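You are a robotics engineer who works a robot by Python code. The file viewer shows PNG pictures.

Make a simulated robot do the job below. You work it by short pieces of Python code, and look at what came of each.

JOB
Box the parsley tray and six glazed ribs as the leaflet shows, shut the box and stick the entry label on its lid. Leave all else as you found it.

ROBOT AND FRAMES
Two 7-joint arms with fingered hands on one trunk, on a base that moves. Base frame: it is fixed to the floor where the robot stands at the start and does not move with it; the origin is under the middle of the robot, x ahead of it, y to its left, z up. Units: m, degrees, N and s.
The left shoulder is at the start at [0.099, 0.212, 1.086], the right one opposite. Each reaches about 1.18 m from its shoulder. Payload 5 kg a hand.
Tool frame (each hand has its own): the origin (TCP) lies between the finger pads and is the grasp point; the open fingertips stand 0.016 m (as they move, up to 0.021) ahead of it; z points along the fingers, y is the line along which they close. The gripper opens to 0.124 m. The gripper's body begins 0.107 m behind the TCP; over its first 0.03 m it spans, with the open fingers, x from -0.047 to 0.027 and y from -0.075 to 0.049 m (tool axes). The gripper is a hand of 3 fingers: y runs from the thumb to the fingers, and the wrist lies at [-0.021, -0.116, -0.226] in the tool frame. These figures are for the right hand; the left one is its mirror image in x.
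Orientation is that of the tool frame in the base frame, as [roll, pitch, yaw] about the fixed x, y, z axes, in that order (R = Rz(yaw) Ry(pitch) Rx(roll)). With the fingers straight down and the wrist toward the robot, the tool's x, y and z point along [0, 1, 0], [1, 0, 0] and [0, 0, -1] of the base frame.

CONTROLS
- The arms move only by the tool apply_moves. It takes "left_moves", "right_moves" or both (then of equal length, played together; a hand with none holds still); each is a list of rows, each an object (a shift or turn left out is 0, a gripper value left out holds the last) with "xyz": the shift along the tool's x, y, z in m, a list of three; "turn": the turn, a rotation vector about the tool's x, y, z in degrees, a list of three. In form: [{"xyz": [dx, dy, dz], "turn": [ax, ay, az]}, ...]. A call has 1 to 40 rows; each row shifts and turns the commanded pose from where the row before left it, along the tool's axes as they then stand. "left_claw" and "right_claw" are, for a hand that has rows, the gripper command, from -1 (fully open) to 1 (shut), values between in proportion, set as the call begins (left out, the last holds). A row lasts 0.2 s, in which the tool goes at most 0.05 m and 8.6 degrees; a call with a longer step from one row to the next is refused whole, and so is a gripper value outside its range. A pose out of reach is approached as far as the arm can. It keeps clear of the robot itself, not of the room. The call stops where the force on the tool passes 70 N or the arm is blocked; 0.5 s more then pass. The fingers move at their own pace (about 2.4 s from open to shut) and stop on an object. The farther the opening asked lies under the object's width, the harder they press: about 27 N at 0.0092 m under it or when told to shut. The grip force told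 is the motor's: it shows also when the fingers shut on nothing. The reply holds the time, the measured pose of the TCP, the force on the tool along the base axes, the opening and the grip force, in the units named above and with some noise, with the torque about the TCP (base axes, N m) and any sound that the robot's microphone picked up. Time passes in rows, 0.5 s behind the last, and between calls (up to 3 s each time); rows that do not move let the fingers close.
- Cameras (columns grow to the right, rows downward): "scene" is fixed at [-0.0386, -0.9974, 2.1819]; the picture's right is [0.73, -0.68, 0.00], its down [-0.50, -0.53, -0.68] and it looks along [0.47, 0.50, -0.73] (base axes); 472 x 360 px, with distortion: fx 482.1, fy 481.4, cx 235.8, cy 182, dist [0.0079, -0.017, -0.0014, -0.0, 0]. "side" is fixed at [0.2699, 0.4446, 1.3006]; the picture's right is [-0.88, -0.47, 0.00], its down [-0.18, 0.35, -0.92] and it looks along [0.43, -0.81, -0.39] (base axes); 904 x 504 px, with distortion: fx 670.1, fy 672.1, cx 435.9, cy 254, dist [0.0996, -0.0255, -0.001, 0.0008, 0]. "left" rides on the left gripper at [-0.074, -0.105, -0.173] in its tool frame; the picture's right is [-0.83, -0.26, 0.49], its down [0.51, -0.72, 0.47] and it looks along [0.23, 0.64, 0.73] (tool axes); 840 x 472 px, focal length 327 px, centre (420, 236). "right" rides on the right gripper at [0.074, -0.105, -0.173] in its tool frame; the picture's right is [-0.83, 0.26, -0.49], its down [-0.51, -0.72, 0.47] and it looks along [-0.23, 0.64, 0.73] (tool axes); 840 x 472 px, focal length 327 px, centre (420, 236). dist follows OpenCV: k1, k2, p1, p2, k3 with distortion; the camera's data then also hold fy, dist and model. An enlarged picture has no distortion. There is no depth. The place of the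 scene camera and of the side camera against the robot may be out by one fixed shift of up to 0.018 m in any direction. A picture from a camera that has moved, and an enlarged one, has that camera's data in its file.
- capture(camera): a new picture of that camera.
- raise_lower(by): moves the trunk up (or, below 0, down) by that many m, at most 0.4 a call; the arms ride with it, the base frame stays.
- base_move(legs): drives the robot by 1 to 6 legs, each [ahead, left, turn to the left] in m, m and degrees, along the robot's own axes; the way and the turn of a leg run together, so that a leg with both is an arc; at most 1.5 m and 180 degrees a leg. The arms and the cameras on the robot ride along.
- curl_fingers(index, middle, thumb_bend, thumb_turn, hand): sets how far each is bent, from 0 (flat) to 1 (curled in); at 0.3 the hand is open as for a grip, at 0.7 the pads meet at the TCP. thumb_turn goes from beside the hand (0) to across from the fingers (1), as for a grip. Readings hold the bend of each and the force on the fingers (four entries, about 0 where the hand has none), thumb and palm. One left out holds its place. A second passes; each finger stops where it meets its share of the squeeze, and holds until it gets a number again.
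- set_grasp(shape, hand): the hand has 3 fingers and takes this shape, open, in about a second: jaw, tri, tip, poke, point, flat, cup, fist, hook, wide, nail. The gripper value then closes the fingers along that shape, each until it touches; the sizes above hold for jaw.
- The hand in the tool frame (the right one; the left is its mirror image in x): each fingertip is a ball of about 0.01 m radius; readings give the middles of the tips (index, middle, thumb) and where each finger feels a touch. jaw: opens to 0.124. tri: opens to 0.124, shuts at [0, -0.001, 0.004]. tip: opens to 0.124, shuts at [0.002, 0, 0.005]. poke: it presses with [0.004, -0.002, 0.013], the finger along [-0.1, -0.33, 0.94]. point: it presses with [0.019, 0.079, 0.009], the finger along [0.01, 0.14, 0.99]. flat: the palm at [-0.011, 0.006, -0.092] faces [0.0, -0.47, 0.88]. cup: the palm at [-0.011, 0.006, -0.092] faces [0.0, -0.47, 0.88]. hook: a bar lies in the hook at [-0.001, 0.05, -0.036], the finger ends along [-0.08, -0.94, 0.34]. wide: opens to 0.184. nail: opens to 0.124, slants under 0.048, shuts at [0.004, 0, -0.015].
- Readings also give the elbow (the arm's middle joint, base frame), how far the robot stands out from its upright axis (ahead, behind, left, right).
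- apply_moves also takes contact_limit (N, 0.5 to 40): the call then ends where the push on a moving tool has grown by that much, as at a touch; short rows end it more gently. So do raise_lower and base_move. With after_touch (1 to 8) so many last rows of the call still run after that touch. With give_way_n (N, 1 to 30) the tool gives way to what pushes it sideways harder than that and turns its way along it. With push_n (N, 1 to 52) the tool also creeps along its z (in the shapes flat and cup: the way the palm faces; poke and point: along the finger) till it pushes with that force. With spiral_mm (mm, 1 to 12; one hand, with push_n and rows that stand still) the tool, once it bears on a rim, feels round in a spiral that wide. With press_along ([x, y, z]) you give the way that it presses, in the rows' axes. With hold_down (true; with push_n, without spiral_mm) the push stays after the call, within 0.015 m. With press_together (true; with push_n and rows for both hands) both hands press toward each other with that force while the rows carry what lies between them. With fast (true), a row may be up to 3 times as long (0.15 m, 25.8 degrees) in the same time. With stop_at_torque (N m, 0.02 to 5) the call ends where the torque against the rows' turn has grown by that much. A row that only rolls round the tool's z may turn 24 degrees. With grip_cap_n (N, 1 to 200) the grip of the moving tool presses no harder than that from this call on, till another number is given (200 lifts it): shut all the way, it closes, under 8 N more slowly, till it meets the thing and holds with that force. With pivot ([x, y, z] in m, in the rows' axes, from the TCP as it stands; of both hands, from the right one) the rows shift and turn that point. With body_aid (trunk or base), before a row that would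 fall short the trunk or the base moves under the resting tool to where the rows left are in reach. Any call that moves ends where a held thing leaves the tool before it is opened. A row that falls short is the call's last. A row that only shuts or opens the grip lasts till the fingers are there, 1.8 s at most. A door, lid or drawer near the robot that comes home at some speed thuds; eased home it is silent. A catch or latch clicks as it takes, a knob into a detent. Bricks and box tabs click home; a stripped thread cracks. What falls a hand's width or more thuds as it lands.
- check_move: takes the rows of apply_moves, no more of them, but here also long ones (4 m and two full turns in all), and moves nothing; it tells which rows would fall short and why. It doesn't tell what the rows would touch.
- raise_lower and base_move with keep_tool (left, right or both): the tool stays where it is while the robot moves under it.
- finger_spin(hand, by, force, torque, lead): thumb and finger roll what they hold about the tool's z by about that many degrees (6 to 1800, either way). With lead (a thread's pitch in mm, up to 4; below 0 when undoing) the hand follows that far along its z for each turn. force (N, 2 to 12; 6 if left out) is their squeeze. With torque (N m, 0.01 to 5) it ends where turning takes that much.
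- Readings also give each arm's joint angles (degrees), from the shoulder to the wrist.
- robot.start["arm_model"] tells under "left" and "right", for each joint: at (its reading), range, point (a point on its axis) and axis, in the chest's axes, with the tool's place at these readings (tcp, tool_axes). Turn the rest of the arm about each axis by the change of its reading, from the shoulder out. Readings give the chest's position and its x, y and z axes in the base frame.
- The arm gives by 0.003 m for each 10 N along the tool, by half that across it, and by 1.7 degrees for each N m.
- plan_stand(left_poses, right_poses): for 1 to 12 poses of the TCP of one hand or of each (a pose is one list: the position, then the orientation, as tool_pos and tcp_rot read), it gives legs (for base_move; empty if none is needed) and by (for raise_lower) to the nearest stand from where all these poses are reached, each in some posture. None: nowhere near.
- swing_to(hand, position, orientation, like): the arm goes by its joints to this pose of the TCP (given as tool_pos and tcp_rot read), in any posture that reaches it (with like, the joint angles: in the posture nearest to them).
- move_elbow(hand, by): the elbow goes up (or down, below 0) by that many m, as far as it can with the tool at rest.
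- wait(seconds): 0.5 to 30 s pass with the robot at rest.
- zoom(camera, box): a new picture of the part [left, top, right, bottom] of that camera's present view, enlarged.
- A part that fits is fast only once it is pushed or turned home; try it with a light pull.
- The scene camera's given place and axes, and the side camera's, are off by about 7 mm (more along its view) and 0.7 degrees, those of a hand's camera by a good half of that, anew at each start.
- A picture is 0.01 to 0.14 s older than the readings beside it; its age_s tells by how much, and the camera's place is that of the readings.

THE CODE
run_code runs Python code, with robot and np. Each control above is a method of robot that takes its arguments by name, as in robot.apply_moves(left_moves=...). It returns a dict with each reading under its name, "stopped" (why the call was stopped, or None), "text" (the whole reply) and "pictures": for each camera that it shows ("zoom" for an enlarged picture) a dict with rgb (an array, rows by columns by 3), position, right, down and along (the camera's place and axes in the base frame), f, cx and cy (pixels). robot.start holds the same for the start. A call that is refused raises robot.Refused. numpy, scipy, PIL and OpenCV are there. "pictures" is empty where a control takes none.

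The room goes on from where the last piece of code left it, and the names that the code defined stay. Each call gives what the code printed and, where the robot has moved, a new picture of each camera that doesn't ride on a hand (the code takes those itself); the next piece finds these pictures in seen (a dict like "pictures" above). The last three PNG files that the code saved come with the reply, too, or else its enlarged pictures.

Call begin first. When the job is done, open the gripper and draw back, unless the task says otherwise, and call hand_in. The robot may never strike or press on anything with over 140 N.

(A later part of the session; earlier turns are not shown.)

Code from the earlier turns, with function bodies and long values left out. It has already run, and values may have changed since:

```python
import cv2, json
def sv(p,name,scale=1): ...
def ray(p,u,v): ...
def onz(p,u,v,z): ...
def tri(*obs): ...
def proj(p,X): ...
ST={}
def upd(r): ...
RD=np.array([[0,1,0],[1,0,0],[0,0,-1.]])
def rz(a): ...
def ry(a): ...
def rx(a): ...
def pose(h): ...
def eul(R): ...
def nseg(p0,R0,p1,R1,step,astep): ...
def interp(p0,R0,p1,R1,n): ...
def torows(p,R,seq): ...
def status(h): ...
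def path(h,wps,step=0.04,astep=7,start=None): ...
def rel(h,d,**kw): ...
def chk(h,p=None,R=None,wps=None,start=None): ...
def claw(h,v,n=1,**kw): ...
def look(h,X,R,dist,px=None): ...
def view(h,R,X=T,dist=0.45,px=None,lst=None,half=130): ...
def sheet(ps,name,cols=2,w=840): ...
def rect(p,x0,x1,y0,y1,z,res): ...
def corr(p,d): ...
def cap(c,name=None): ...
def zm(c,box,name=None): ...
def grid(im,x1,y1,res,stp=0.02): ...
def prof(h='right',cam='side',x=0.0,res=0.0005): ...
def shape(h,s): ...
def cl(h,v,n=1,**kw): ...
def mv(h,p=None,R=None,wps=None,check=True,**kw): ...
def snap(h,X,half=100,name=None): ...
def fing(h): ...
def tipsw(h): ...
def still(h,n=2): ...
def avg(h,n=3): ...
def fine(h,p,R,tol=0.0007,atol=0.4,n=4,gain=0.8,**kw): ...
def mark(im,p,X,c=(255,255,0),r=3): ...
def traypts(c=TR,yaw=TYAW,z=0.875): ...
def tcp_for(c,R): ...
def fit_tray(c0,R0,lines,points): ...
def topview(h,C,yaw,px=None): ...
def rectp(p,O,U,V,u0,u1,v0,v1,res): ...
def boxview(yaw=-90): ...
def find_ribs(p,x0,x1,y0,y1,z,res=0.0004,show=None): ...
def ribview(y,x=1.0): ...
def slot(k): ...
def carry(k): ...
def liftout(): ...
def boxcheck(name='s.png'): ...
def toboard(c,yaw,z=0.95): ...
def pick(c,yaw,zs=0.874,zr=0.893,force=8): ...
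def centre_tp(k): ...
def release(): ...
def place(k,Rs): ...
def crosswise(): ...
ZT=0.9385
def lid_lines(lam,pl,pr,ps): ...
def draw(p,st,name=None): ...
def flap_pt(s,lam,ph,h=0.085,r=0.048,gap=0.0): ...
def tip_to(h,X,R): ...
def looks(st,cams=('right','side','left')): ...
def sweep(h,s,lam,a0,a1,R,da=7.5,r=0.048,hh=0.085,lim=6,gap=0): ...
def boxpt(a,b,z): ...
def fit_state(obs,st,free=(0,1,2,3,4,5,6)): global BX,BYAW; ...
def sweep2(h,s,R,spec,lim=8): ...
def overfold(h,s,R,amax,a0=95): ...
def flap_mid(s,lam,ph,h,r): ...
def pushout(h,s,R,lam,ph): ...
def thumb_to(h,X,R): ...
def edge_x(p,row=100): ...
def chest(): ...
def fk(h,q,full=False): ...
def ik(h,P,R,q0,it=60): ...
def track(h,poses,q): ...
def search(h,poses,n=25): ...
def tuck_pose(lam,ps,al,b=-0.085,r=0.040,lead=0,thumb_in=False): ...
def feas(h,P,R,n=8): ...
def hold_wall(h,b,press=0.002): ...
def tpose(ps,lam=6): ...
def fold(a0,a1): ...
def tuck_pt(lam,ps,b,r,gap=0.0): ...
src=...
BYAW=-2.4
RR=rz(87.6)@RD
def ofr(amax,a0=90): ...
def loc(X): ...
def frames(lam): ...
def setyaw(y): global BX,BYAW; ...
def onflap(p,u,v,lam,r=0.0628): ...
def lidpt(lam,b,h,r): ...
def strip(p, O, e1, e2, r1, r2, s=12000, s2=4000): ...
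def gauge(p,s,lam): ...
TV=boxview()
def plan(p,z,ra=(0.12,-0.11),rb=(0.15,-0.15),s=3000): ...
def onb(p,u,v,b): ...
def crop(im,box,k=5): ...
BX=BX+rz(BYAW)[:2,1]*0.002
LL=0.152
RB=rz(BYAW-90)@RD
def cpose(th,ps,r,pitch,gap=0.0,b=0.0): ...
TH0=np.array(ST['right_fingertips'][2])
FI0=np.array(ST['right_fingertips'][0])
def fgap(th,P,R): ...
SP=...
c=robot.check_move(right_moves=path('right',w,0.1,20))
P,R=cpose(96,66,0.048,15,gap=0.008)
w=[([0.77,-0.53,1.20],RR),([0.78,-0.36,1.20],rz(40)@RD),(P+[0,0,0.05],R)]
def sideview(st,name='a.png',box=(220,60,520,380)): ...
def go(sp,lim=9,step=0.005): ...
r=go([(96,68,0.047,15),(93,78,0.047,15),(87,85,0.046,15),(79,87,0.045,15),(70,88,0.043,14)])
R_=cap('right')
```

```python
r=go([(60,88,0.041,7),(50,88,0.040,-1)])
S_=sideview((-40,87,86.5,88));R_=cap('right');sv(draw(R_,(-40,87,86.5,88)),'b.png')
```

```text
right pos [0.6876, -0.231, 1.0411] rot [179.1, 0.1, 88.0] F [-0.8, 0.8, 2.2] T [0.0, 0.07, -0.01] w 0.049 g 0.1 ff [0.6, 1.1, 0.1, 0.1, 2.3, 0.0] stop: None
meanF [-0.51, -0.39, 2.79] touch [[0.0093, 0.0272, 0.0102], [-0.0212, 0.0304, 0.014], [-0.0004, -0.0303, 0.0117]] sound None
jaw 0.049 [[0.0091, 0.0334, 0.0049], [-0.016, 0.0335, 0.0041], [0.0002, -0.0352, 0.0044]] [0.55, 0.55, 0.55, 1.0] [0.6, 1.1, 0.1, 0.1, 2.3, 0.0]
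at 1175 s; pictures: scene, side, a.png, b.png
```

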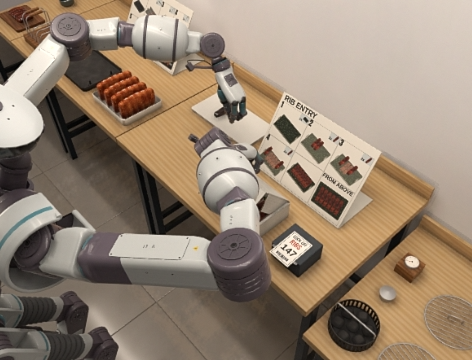

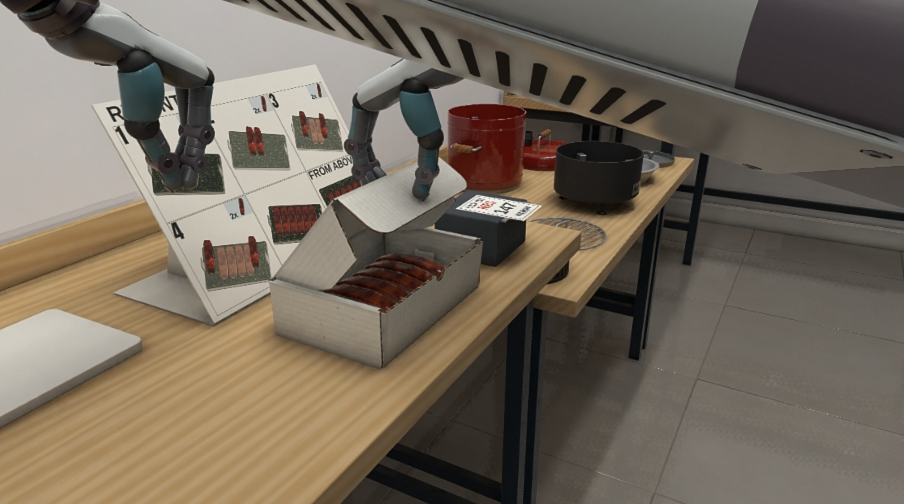

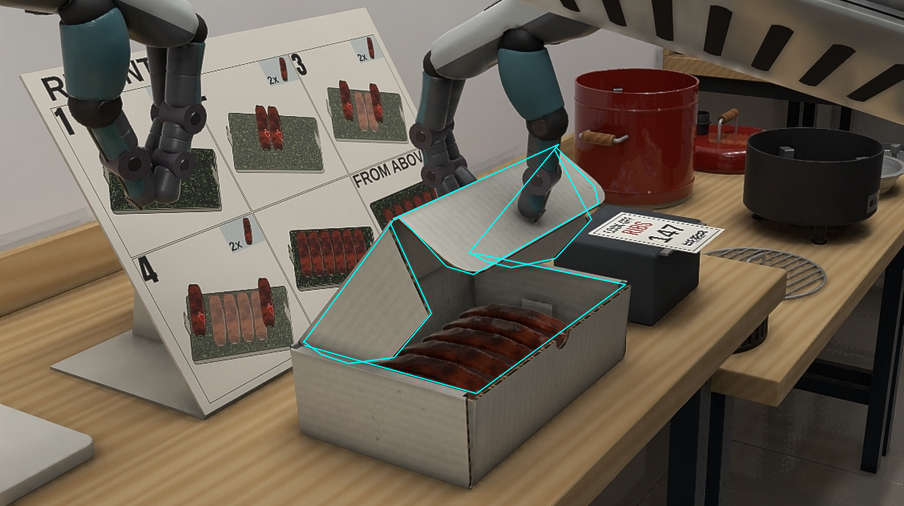

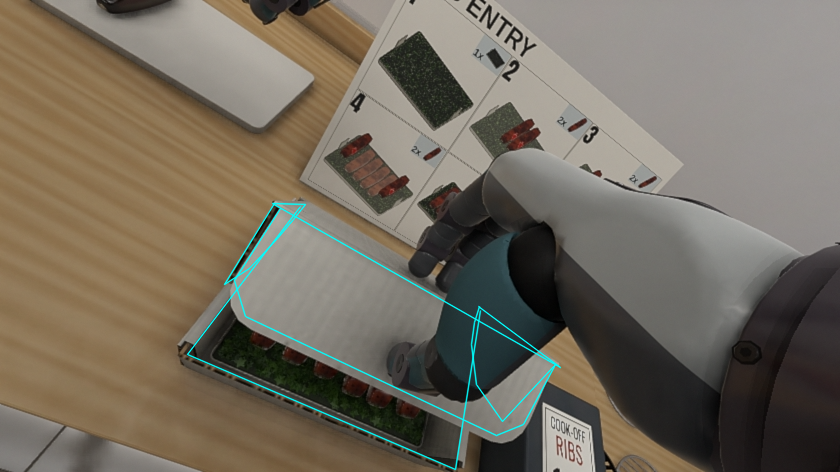

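```python
r=go([(45,89,0.040,-5)])
fing('left')
P1=boxpt(0.122,0.20,0.93);P2=boxpt(0.122,0.0,0.921);P3=boxpt(0.111,0.0,0.921)
mv('left',wps=[(P1,RB)],step=0.025,quiet=True)
r=mv('left',wps=[(boxpt(0.122,0.10,0.923),RB)],step=0.02,quiet=True)
r=mv('left',wps=[(P2,RB),(P3,RB)],step=0.01,contact_limit=3,hold=2);print(loc(pose('left')[0]),r.get('left_touch'),ST['left_elbow'])
status('right')
S_=sideview((-45,87,86.5,89));L_=cap('left');sv(draw(L_,(-45,87,86.5,89)),'b.png')
```

```text
right pos [0.6817, -0.2303, 1.0345] rot [174.9, 0.1, 87.7] F [-1.5, 0.6, 1.8] T [0.0, 0.1, 0.04] w 0.0448 g 0.0 ff [0.1, 0.2, 0.1, 0.1, 2.3, 0.0] stop: None
meanF [-0.71, -0.81, 2.42] touch [None, [-0.0155, 0.0264, 0.0112], [0.0001, -0.03, 0.0129]] sound None
jaw 0.0448 [[0.0091, 0.0334, 0.0049], [-0.0146, 0.0329, 0.005], [0.0002, -0.0352, 0.0044]] [0.54, 0.55, 0.56, 1.0] [0.1, 0.2, 0.1, 0.1, 2.3, 0.0]
jaw 0.0001 [[-0.0046, 0.006, 0.0035], [0.0149, 0.0022, 0.0029], [0.0023, -0.0055, 0.0026]] [0.71, 0.72, 0.7, 1.0] [0.0, 0.0, 0.0, 0.0, 0.0, 0.1]
left pos [0.8314, -0.1372, 0.9226] rot [-179.9, 0.1, -2.3] F [0.0, 0.0, 0.5] T [0.0, 0.02, 0.0] w 0.0001 g 26.5 ff [0.0, 0.1, 0.0, 0.1, 0.0, 0.0] stop: stopped in row 1 (right hand): the held thing left the tool; the commanded pose is now the measured one
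[ 0.1195  0.099  -0.0159] None [0.5473, 0.2764, 1.256]
right pos [0.6816, -0.2304, 1.0349] rot [174.8, 0.0, 87.6] F [0.1, -0.2, 2.3] T [0.0, 0.04, 0.0] w 0.0478 g 0.0 ff [0.0, 0.0, 0.0, 0.1, 1.4, 0.1] stop: stopped in row 1 (right hand): the held thing left the tool; the commanded pose is now the measured one
at 1181 s; pictures: scene, side, a.png, b.png
```

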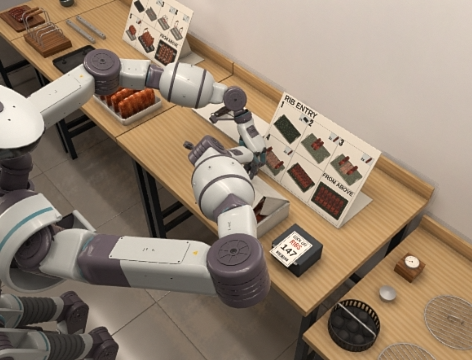

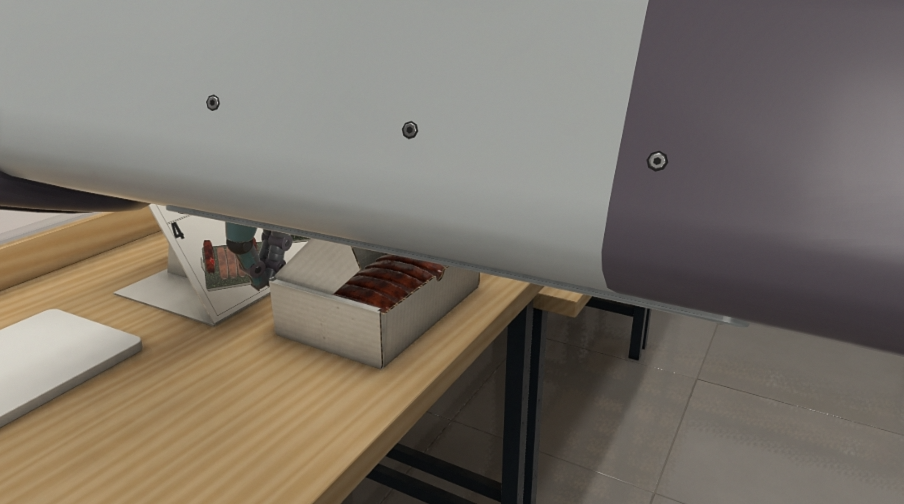

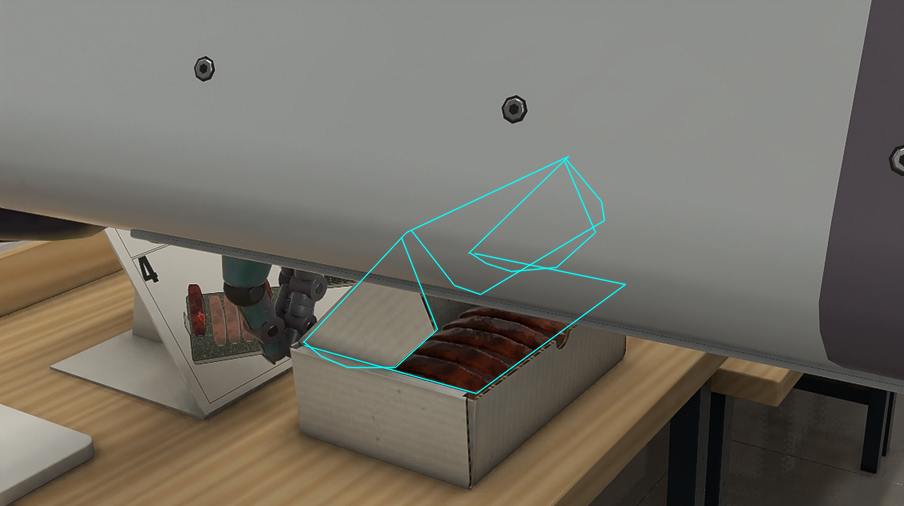

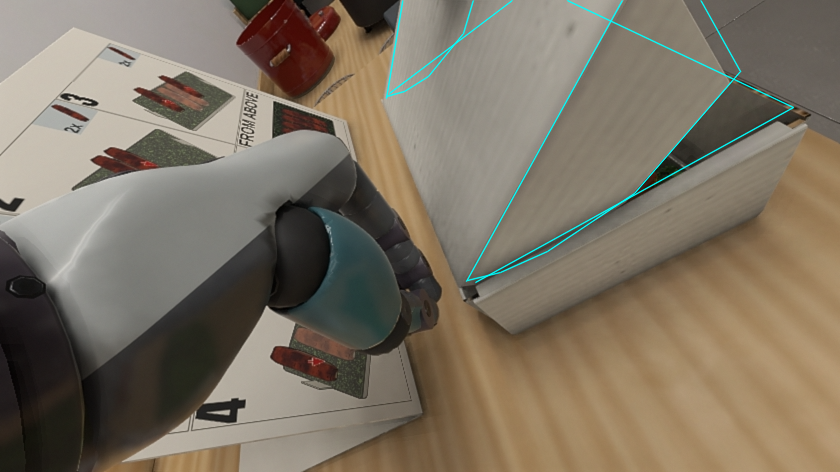

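```python
r=mv('left',wps=[(P2,RB)],step=0.01,contact_limit=3,hold=1);print(loc(pose('left')[0]))
r=upd(robot.move_elbow(hand='left',by=0.15));print(r['stopped'],ST['left_elbow'],ST['left_joint angles'],loc(pose('left')[0]));status('right')
S_=sideview((-45,87,86.5,89));L_=cap('left');sv(draw(L_,(-45,87,86.5,89)),'b.png')
```

```text
left pos [0.8298, -0.2377, 0.9205] rot [-180.0, 0.0, -2.4] F [0.1, 0.2, -0.8] T [-0.03, 0.0, -0.01] w 0.0001 g 27.4 ff [0.1, 0.0, 0.0, 0.0, 0.0, 0.0] stop: None
[ 0.1217 -0.0015 -0.018 ]
None [0.5459, 0.1543, 1.2966] [129.0, -3.3, -128.4, 53.6, 161.3, -46.3, -67.4] [ 0.1219 -0.0011 -0.0179]
right pos [0.6809, -0.2292, 1.0338] rot [174.8, -0.2, 87.6] F [-1.6, 0.2, 1.3] T [-0.02, 0.05, 0.03] w 0.0485 g 0.0 ff [0.0, 0.0, 0.0, 0.0, 1.9, 0.1] stop: None
at 1187 s; pictures: scene, side, a.png, b.png
```

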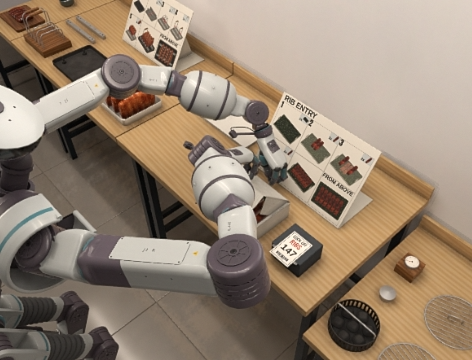

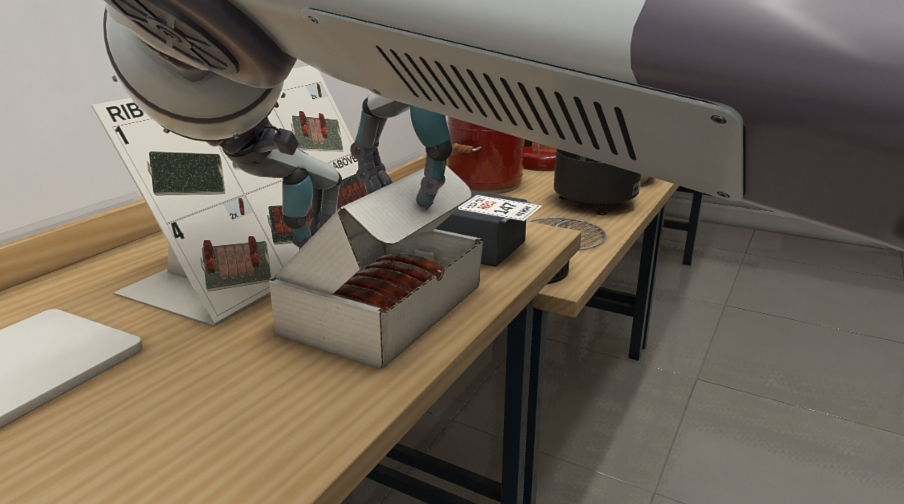

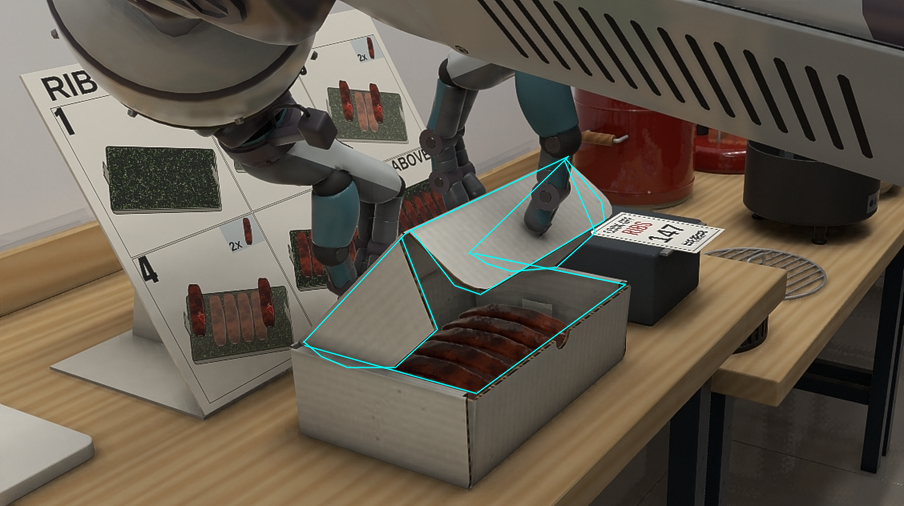

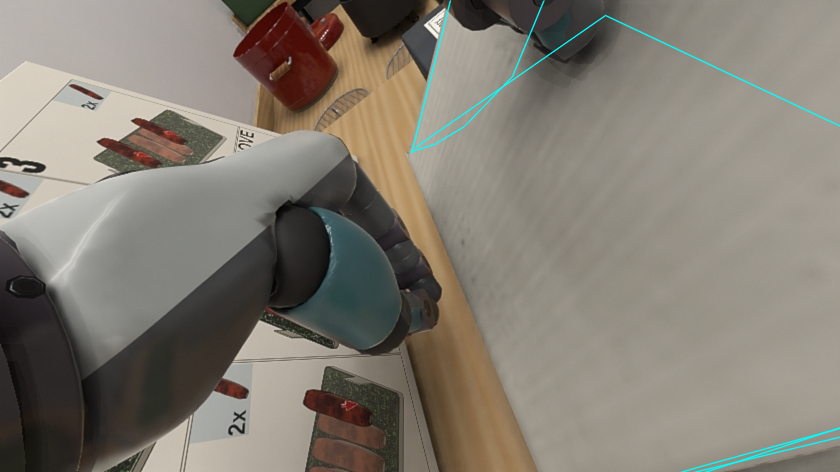

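```python
bx,by=rz(BYAW)[:,0],rz(BYAW)[:,1]
r=mv('left',boxpt(0.109,0,0.922),RB,step=0.005,hold=2,quiet=True)
for i in range(8):
    print(loc(pose('left')[0]),r.get('left_mean force'),r.get('left_touch'),ST['left_finger forces'])
    if r.get('left_mean force') and r['left_mean force'][0]>0.9:break
    if r.get('left_touch') and any(r['left_touch']):break
    r=rel('left',-bx*0.002,step=0.002,hold=3,quiet=True)
print(ST['left_elbow']);status('right')
L_=zm('left',[330,180,630,400]);sv(draw(L_,(-45,87,86.5,89)),'b.png')
```

```text
[ 0.1085  0.0008 -0.0153] [0.22, -0.16, -0.29] None [0.0, 0.1, 0.0, 0.0, 0.1, 0.0]
[ 0.107   0.0008 -0.0158] [0.48, -0.13, -0.15] [[-0.0173, 0.0152, -0.0119], None, None] [0.5, 0.1, 0.1, 0.1, 0.0, 0.0]
[0.5509, 0.178, 1.2957]
right pos [0.6807, -0.2293, 1.0338] rot [174.8, 0.0, 87.6] F [-1.9, 0.4, 2.1] T [0.02, 0.08, 0.01] w 0.0456 g 0.0 ff [0.0, 0.1, 0.0, 0.1, 2.2, 0.0] stop: None
at 1189 s; pictures: scene, side, b.png
```

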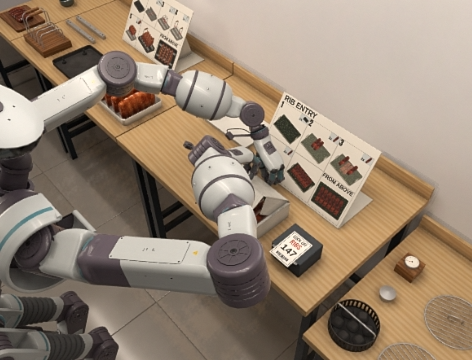

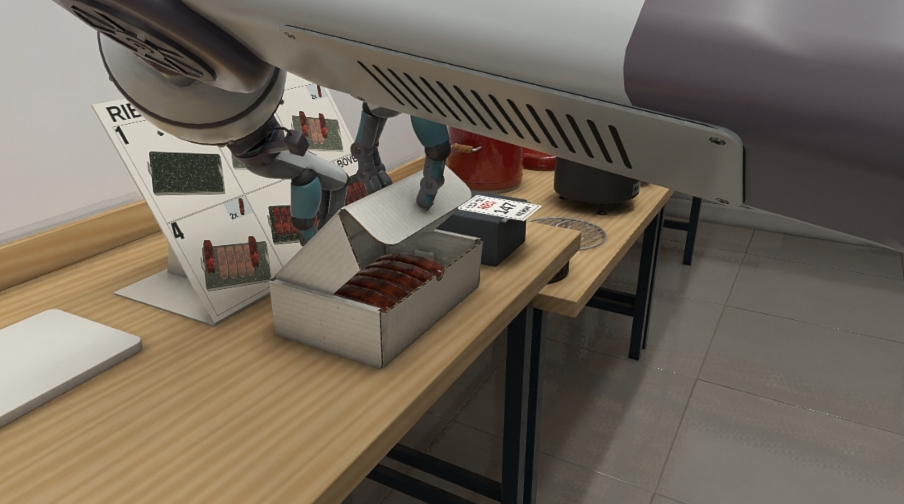

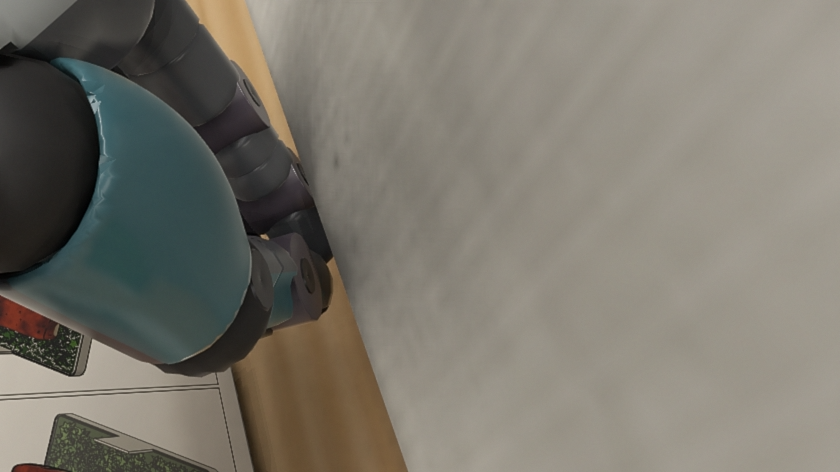

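```python
r=rel('left',-bx*0.002,step=0.002,hold=2,quiet=True);print(r.get('left_mean force'),r.get('left_touch'))
r=go([(40,94,0.039,-10),(34,98,0.038,-15),(30,100,0.038,-19)]);print('left',r.get('left_mean force'),r.get('left_touch'),ST['left_fingertips'])
S_=sideview((-60,87,86.5,100),box=(260,170,500,330));R_=cap('right');sv(draw(R_,(-60,87,86.5,100)),'b.png')
```

```text
[1.54, -0.3, -0.31] [[-0.0168, 0.0156, -0.0129], None, None]
right pos [0.6676, -0.2293, 0.9987] rot [161.3, 0.0, 87.8] F [-1.2, 0.9, 2.5] T [0.01, 0.03, 0.01] w 0.049 g 0.0 ff [0.0, 0.4, 0.0, 0.1, 2.5, 0.0] stop: None
meanF [-2.02, 0.64, 1.94] touch [None, [-0.0176, 0.0292, 0.0136], [-0.0005, -0.0286, 0.0102]] sound None
jaw 0.049 [[0.0094, 0.0342, 0.0048], [-0.0145, 0.0346, 0.005], [-0.0002, -0.0346, 0.0024]] [0.55, 0.55, 0.54, 1.0] [0.0, 0.4, 0.0, 0.1, 2.5, 0.0]
left [1.79, -0.21, 0.69] [[-0.0163, 0.0148, -0.0117], None, None] [[-0.0046, 0.006, 0.0035], [0.0149, 0.0022, 0.0029], [0.0023, -0.0055, 0.0026]]
at 1193 s; pictures: scene, side, a.png, b.png
```

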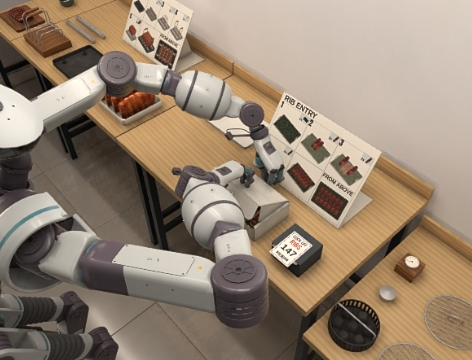

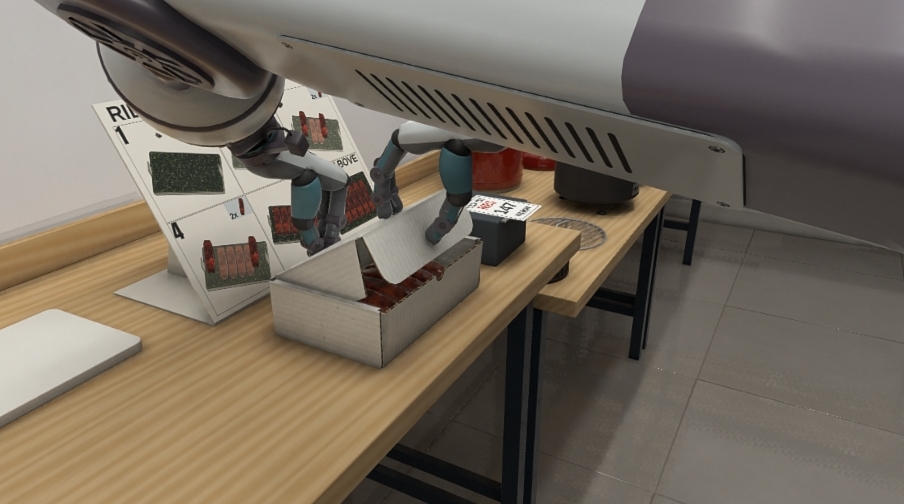

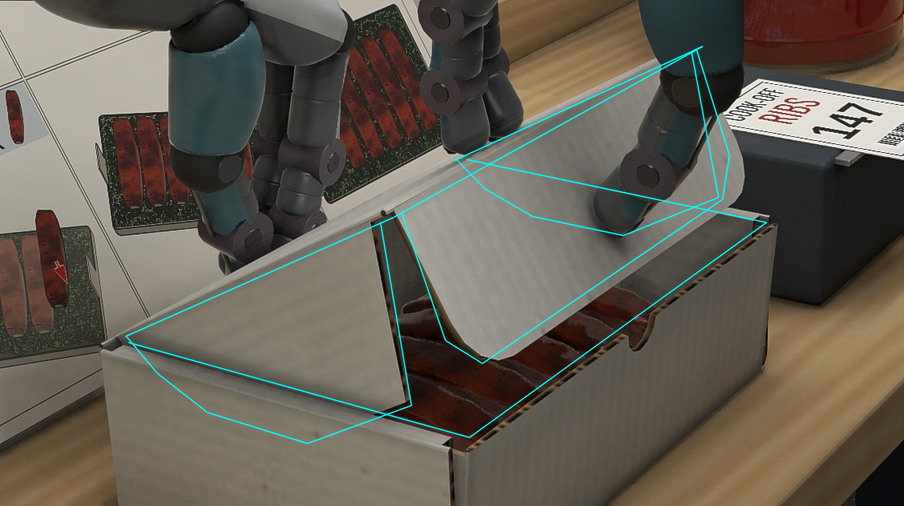

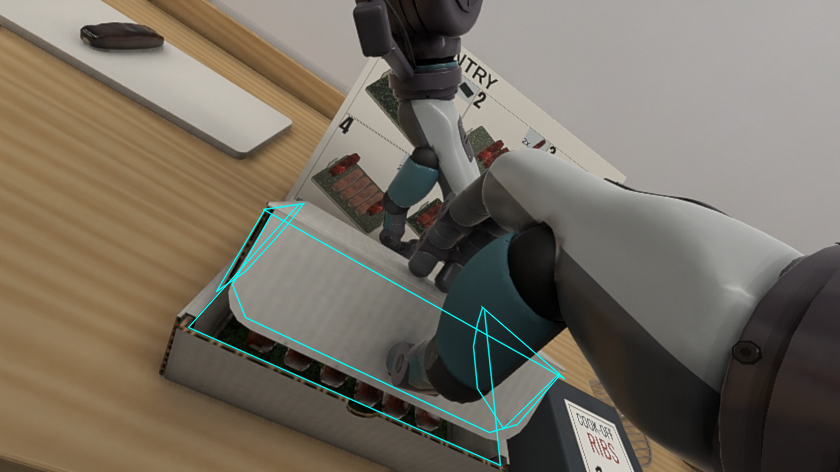

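```python
Zr_=zm('right',[160,270,360,400],'b.png')
def line3(obs):
    # 3D edge parallel to by, seen as image points in several cameras -> (a,z)
    A=[];B=[]
    for p,u,v in obs:
        o,d=ray(p,u,v);o=loc(o);d=rz(BYAW).T@d;n=np.array([d[2],-d[0]]);n/=np.linalg.norm(n);A.append(n);B.append(n@o[[0,2]])
    A=np.array(A);B=np.array(B);x=np.linalg.lstsq(A,B,rcond=None)[0];return x,A@x-B
print('tip',onb(S_,505,358,0.090),onb(S_,725,205,-0.090),'wall',onb(S_,468,452,0.119),onb(S_,777,224,-0.119),'crease',onb(S_,398,211,0.107))
```

```text
tip [-0.0781  0.09    0.02  ] [-0.072  -0.09    0.0153] wall [-0.0809  0.119  -0.0036] [-0.0827 -0.119  -0.0015] crease [-0.0468  0.107   0.0761]
at 1193 s; pictures: b.png
```

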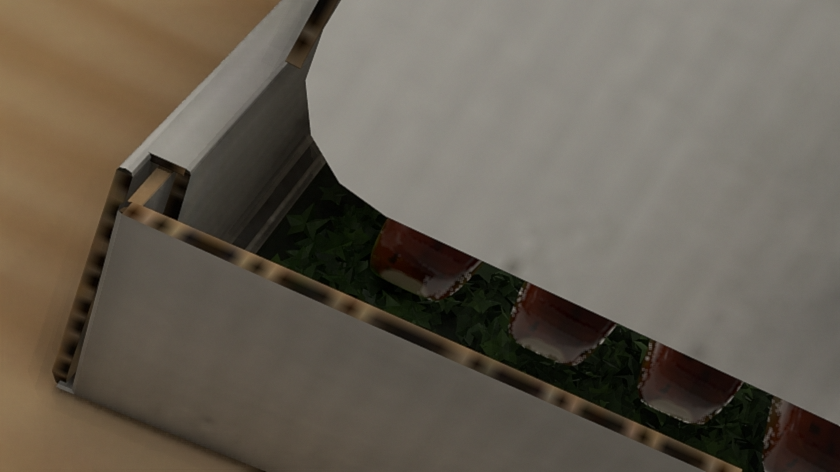

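```python
print('tip',line3([(S_,520,349),(Zr_,450,246)]),'wall outer',line3([(S_,520,418),(Zr_,300,294)]),'wall inner',line3([(S_,516,413),(Zr_,306,283)]))
print('tipR',line3([(S_,700,222),(Zr_,450,246)]))
print(loc(tipsw('right')[2]),loc(tipsw('right')[1]))
```

```text
tip (array([-0.0764,  0.0179]), array([0., 0.])) wall outer (array([-0.0786, -0.0075]), array([0., 0.])) wall inner (array([-0.078 , -0.0048]), array([-0., -0.]))
tipR (array([-0.0783,  0.0208]), array([0., 0.]))
[-0.0727  0.0005  0.0468] [-0.0063 -0.0138  0.0666]
at 1193 s; pictures: none, as the robot has not moved
```

```python
r=go([(29,104,0.038,-20),(27,106,0.038,-22),(24.5,106,0.037,-25)]);print('left',r.get('left_mean force'),r.get('left_touch'))
S_=sideview((-65.5,87,86.5,100),box=(300,190,500,330));R_=zm('right',[150,230,520,440],'b.png')
```

```text
right pos [0.6658, -0.231, 0.9847] rot [154.8, 0.0, 88.0] F [-5.0, 0.9, 1.7] T [0.0, 0.11, -0.03] w 0.0472 g 0.0 ff [0.1, 0.0, 0.0, 0.0, 4.2, 0.0] stop: None
meanF [-3.79, 1.53, 1.8] touch [None, None, [0.0, -0.0281, 0.0105]] sound None
jaw 0.0472 [[0.0094, 0.0342, 0.0048], [-0.0144, 0.0331, 0.0048], [0.0003, -0.0349, 0.0037]] [0.55, 0.55, 0.55, 1.0] [0.1, 0.0, 0.0, 0.0, 4.2, 0.0]
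left [2.47, 0.04, 0.49] [[-0.0165, 0.0146, -0.0122], None, None]
at 1195 s; pictures: scene, side, a.png, b.png
```

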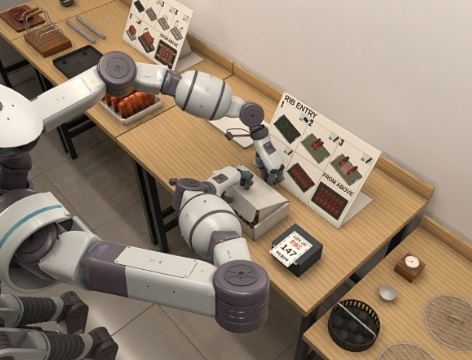

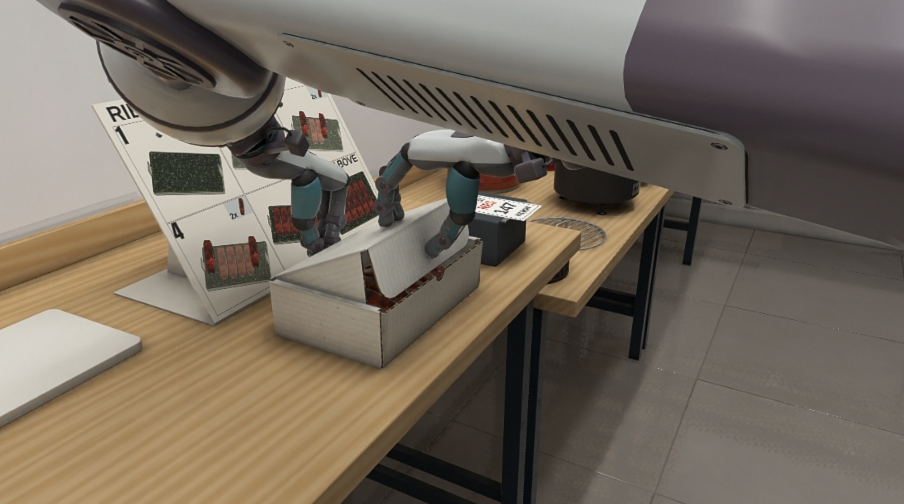

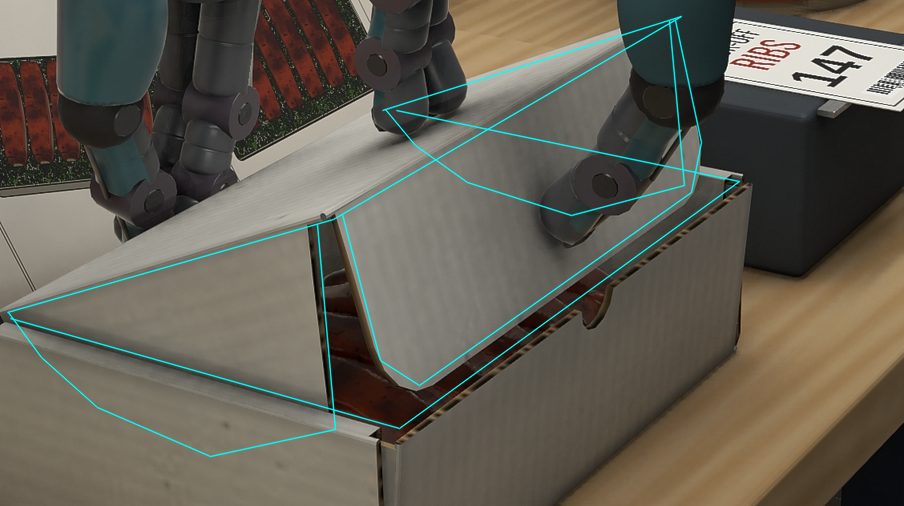

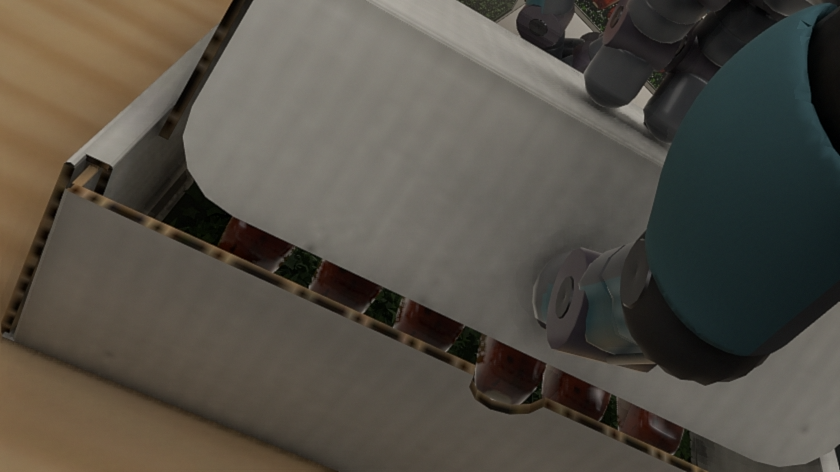

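```python
r=go([(21.5,105,0.036,-27),(18,104,0.035,-29)],lim=7,step=0.003);print('left',r.get('left_mean force'),r.get('left_touch'))
print(loc(tipsw('right')[2]),loc(tipsw('right')[1]))
S_=sideview((-72,87,86.5,98),box=(300,190,500,330));R_=zm('right',[150,230,520,440],'b.png')
```

```text
right pos [0.6639, -0.2299, 0.9775] rot [152.1, 0.3, 87.4] F [-1.2, -0.9, 3.7] T [-0.01, 0.08, 0.0] w 0.0483 g 0.1 ff [0.6, 1.6, 0.0, 0.0, 3.5, 0.1] stop: stopped in row 6 (right hand): the force on the tool changed by as much as was asked; the commanded pose now lies on the row's line, as far along as the tool got
meanF None touch [[0.009, 0.0263, 0.0102], [-0.0188, 0.0301, 0.0138], [-0.0004, -0.0284, 0.0101]] sound None
jaw 0.0483 [[0.0094, 0.0342, 0.0048], [-0.0152, 0.0335, 0.0051], [-0.0008, -0.0351, 0.004]] [0.55, 0.54, 0.55, 1.0] [0.6, 1.6, 0.0, 0.0, 3.5, 0.1]
left None [[-0.0164, 0.0147, -0.0118], None, None]
[-0.0735 -0.0008  0.019 ] [-0.0125 -0.0154  0.0502]
at 1197 s; pictures: scene, side, a.png, b.png
```

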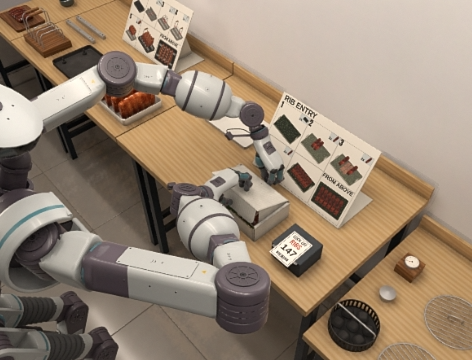

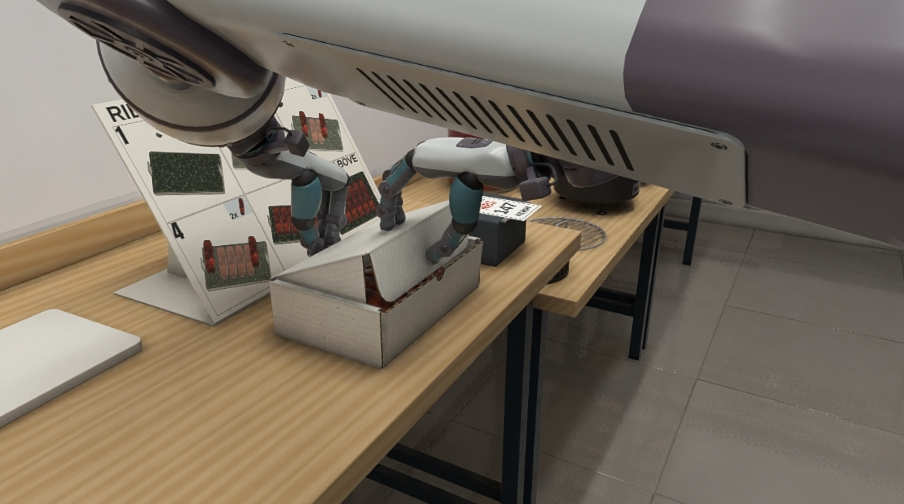

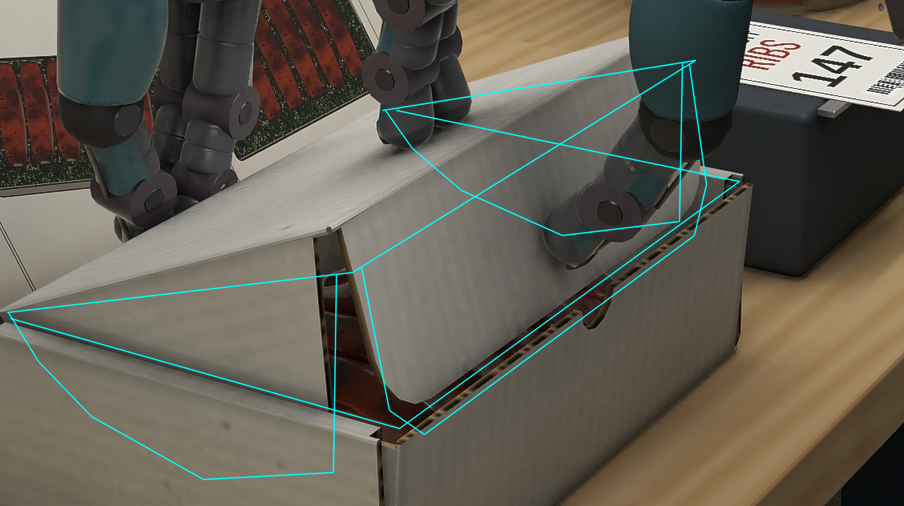

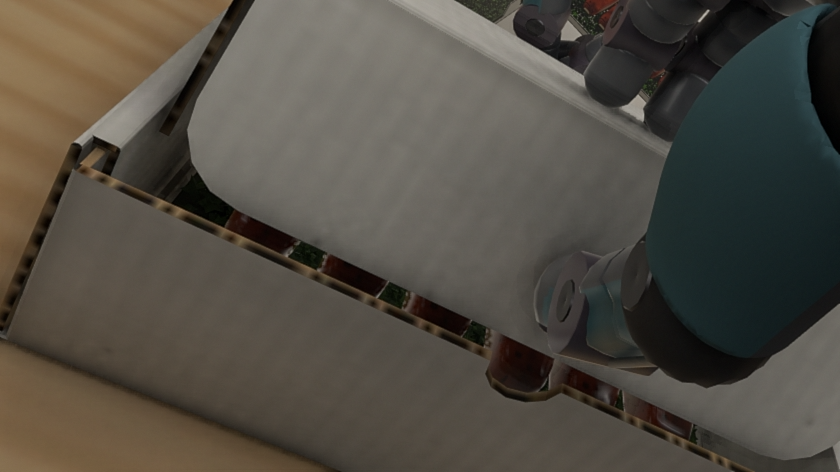

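```python
r=still('right',4);print(r.get('right_mean force'),r.get('right_touch'),r.get('left_mean force'));fing('right')
Za=zm('right',[165,235,295,345]);im=np.clip(Za['rgb'].astype(float)*2.0,0,255).astype(np.uint8);sv(im,'a.png')
Zs_=zm('scene',[235,175,305,245],'b.png')
Zs2=zm('side',[335,255,405,325]);sv(np.clip(Zs2['rgb'].astype(float)*1.6,0,255).astype(np.uint8),'c.png')
print(loc(Za['position']))
```

```text
[-2.09, -0.65, 4.57] [[0.0092, 0.0258, 0.0101], [-0.0209, 0.0297, 0.0142], [0.0001, -0.0299, 0.0089]] [2.04, 0.14, 0.39]
jaw 0.0498 [[0.0092, 0.0331, 0.0043], [-0.0161, 0.0331, 0.0043], [0.0007, -0.0361, 0.0036]] [0.55, 0.55, 0.53, 1.0] [0.7, 2.1, 0.0, 0.1, 3.3, 0.0]
[-0.2199  0.0767  0.1493]
at 1198 s; pictures: scene, side, a.png, b.png, c.png
```

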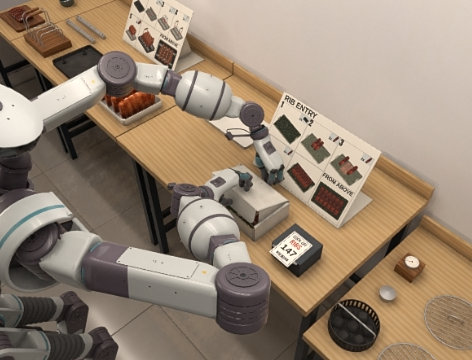

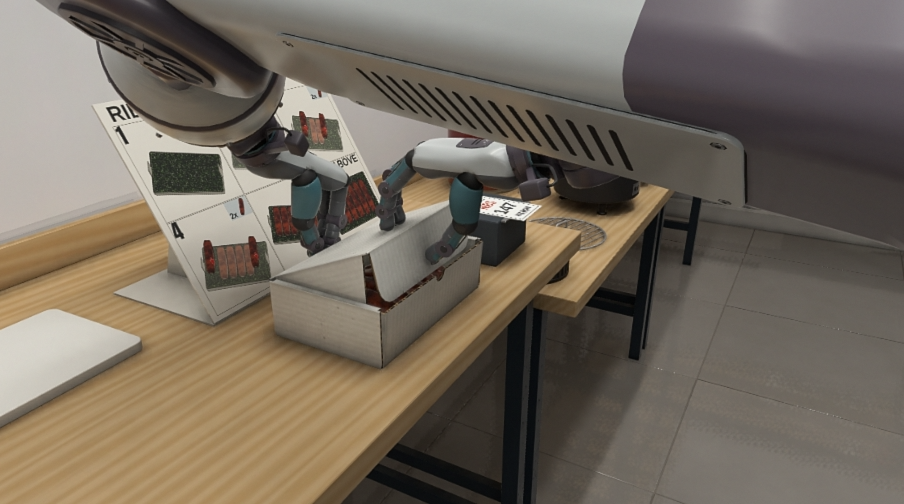

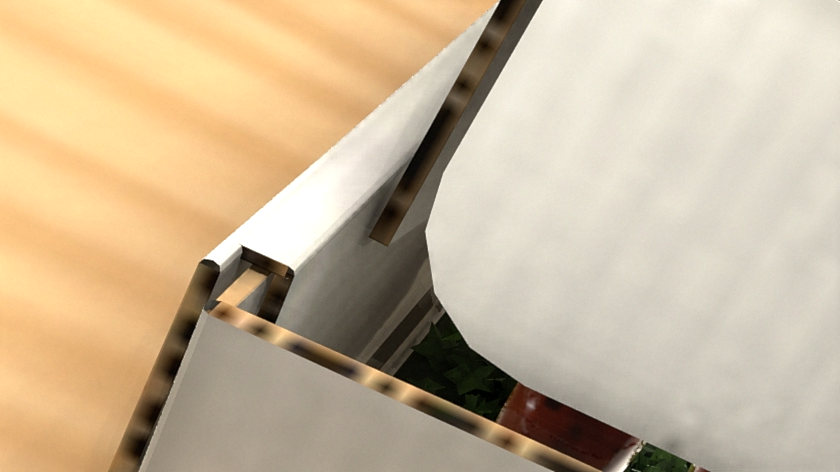

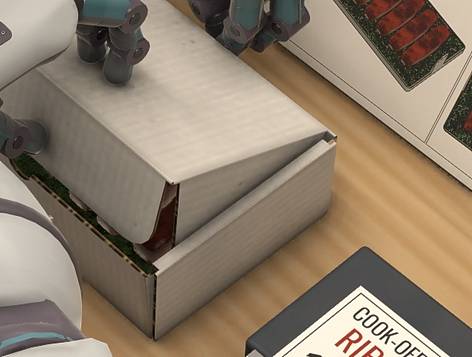

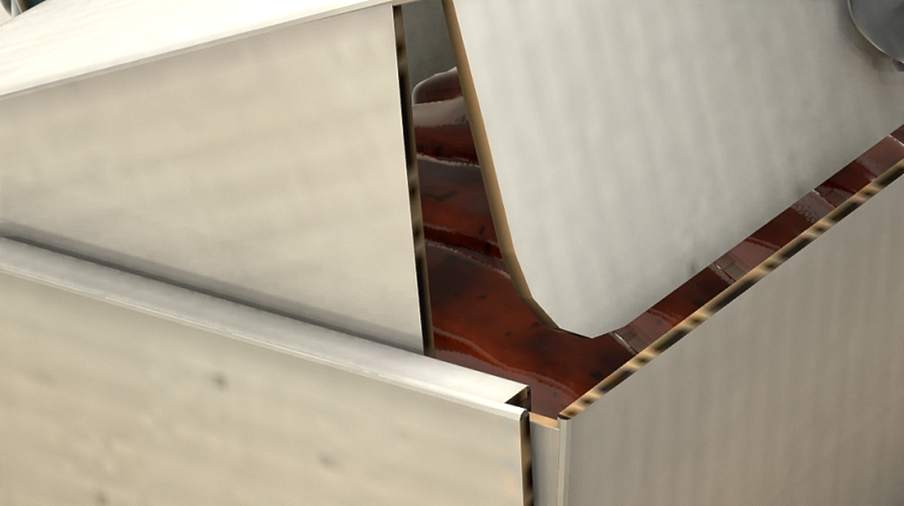

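```python
def ona(p,u,v,a):
    o,d=ray(p,u,v);bx=rz(BYAW)[:,0];t=(a-loc(o)[0])/(d@bx);return loc(o+d*t)
print('flap',ona(Za,369,238,-0.0527),ona(Za,388,245,-0.0527),'flap upper',ona(Za,500,0,-0.052),'wall inner',ona(Za,295,275,-0.072),ona(Za,276,320,-0.072), 'wall top inner',loc(onz(Za,296,270,ZT-0.003)),loc(onz(Za,405,168,ZT-0.003)))
print(onb(Zs2,425,354,0.115),onb(Zs2,393,6,0.113),onb(Zs2,528,386,0.1155))
Zs_=zm('scene',[245,195,295,240]);sv(cv2.resize(Zs_['rgb'],None,fx=2,fy=2,interpolation=cv2.INTER_CUBIC),'b.png')
Zb_=zm('right',[440,380,600,470]);sv(np.clip(Zb_['rgb'].astype(float)*2.0,0,255).astype(np.uint8),'a.png')
```

```text
flap [-0.0527  0.114  -0.0097] [-0.0527  0.1114 -0.0093] flap upper [-0.052   0.1129  0.0347] wall inner [-0.072   0.1154 -0.0018] [-0.072   0.1152 -0.0098] wall top inner [-0.07    0.1161 -0.003 ] [-0.0446  0.1157 -0.003 ]
[-0.0521  0.115  -0.0018] [-0.0478  0.113   0.0558] [-0.0719  0.1155 -0.002 ]
at 1198 s; pictures: b.png, a.png
```

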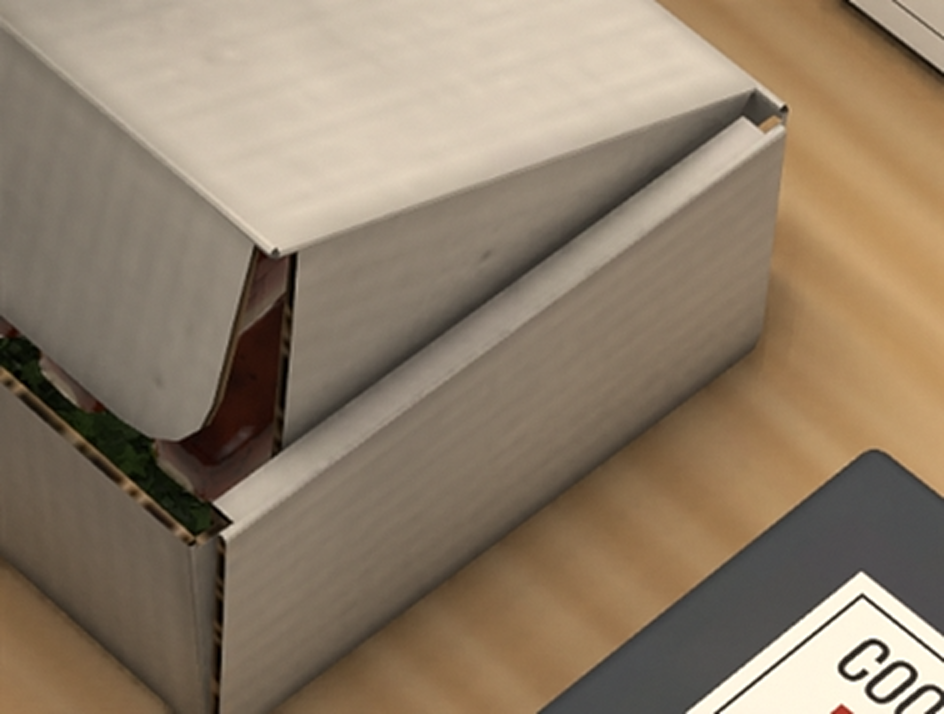

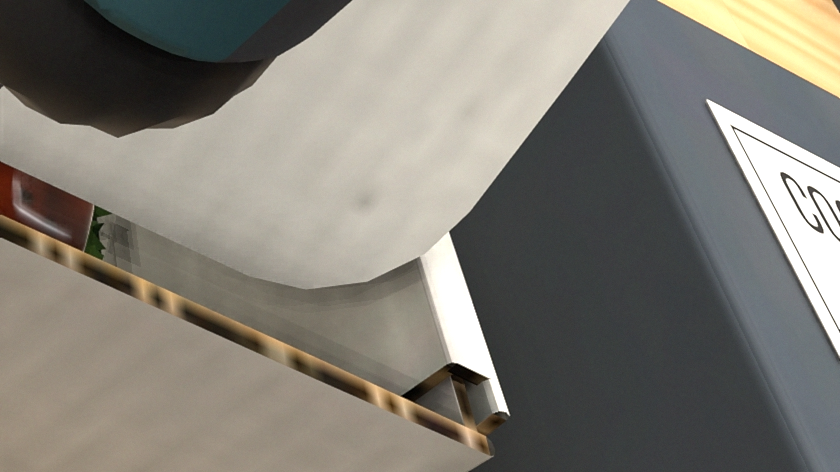

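```python
ims=[]
for r1 in[(0.13,0.095),(-0.095,-0.13)]:
    ims.append(np.vstack([strip(TV,np.array([*BX,z]),by,bx,r1,(0.035,-0.02),s=14000,s2=4000) for z in(ZT-0.002,0.905,0.878)]))
sv(np.hstack(ims),'c.png')
```

```text
at 1198 s; pictures: c.png
```

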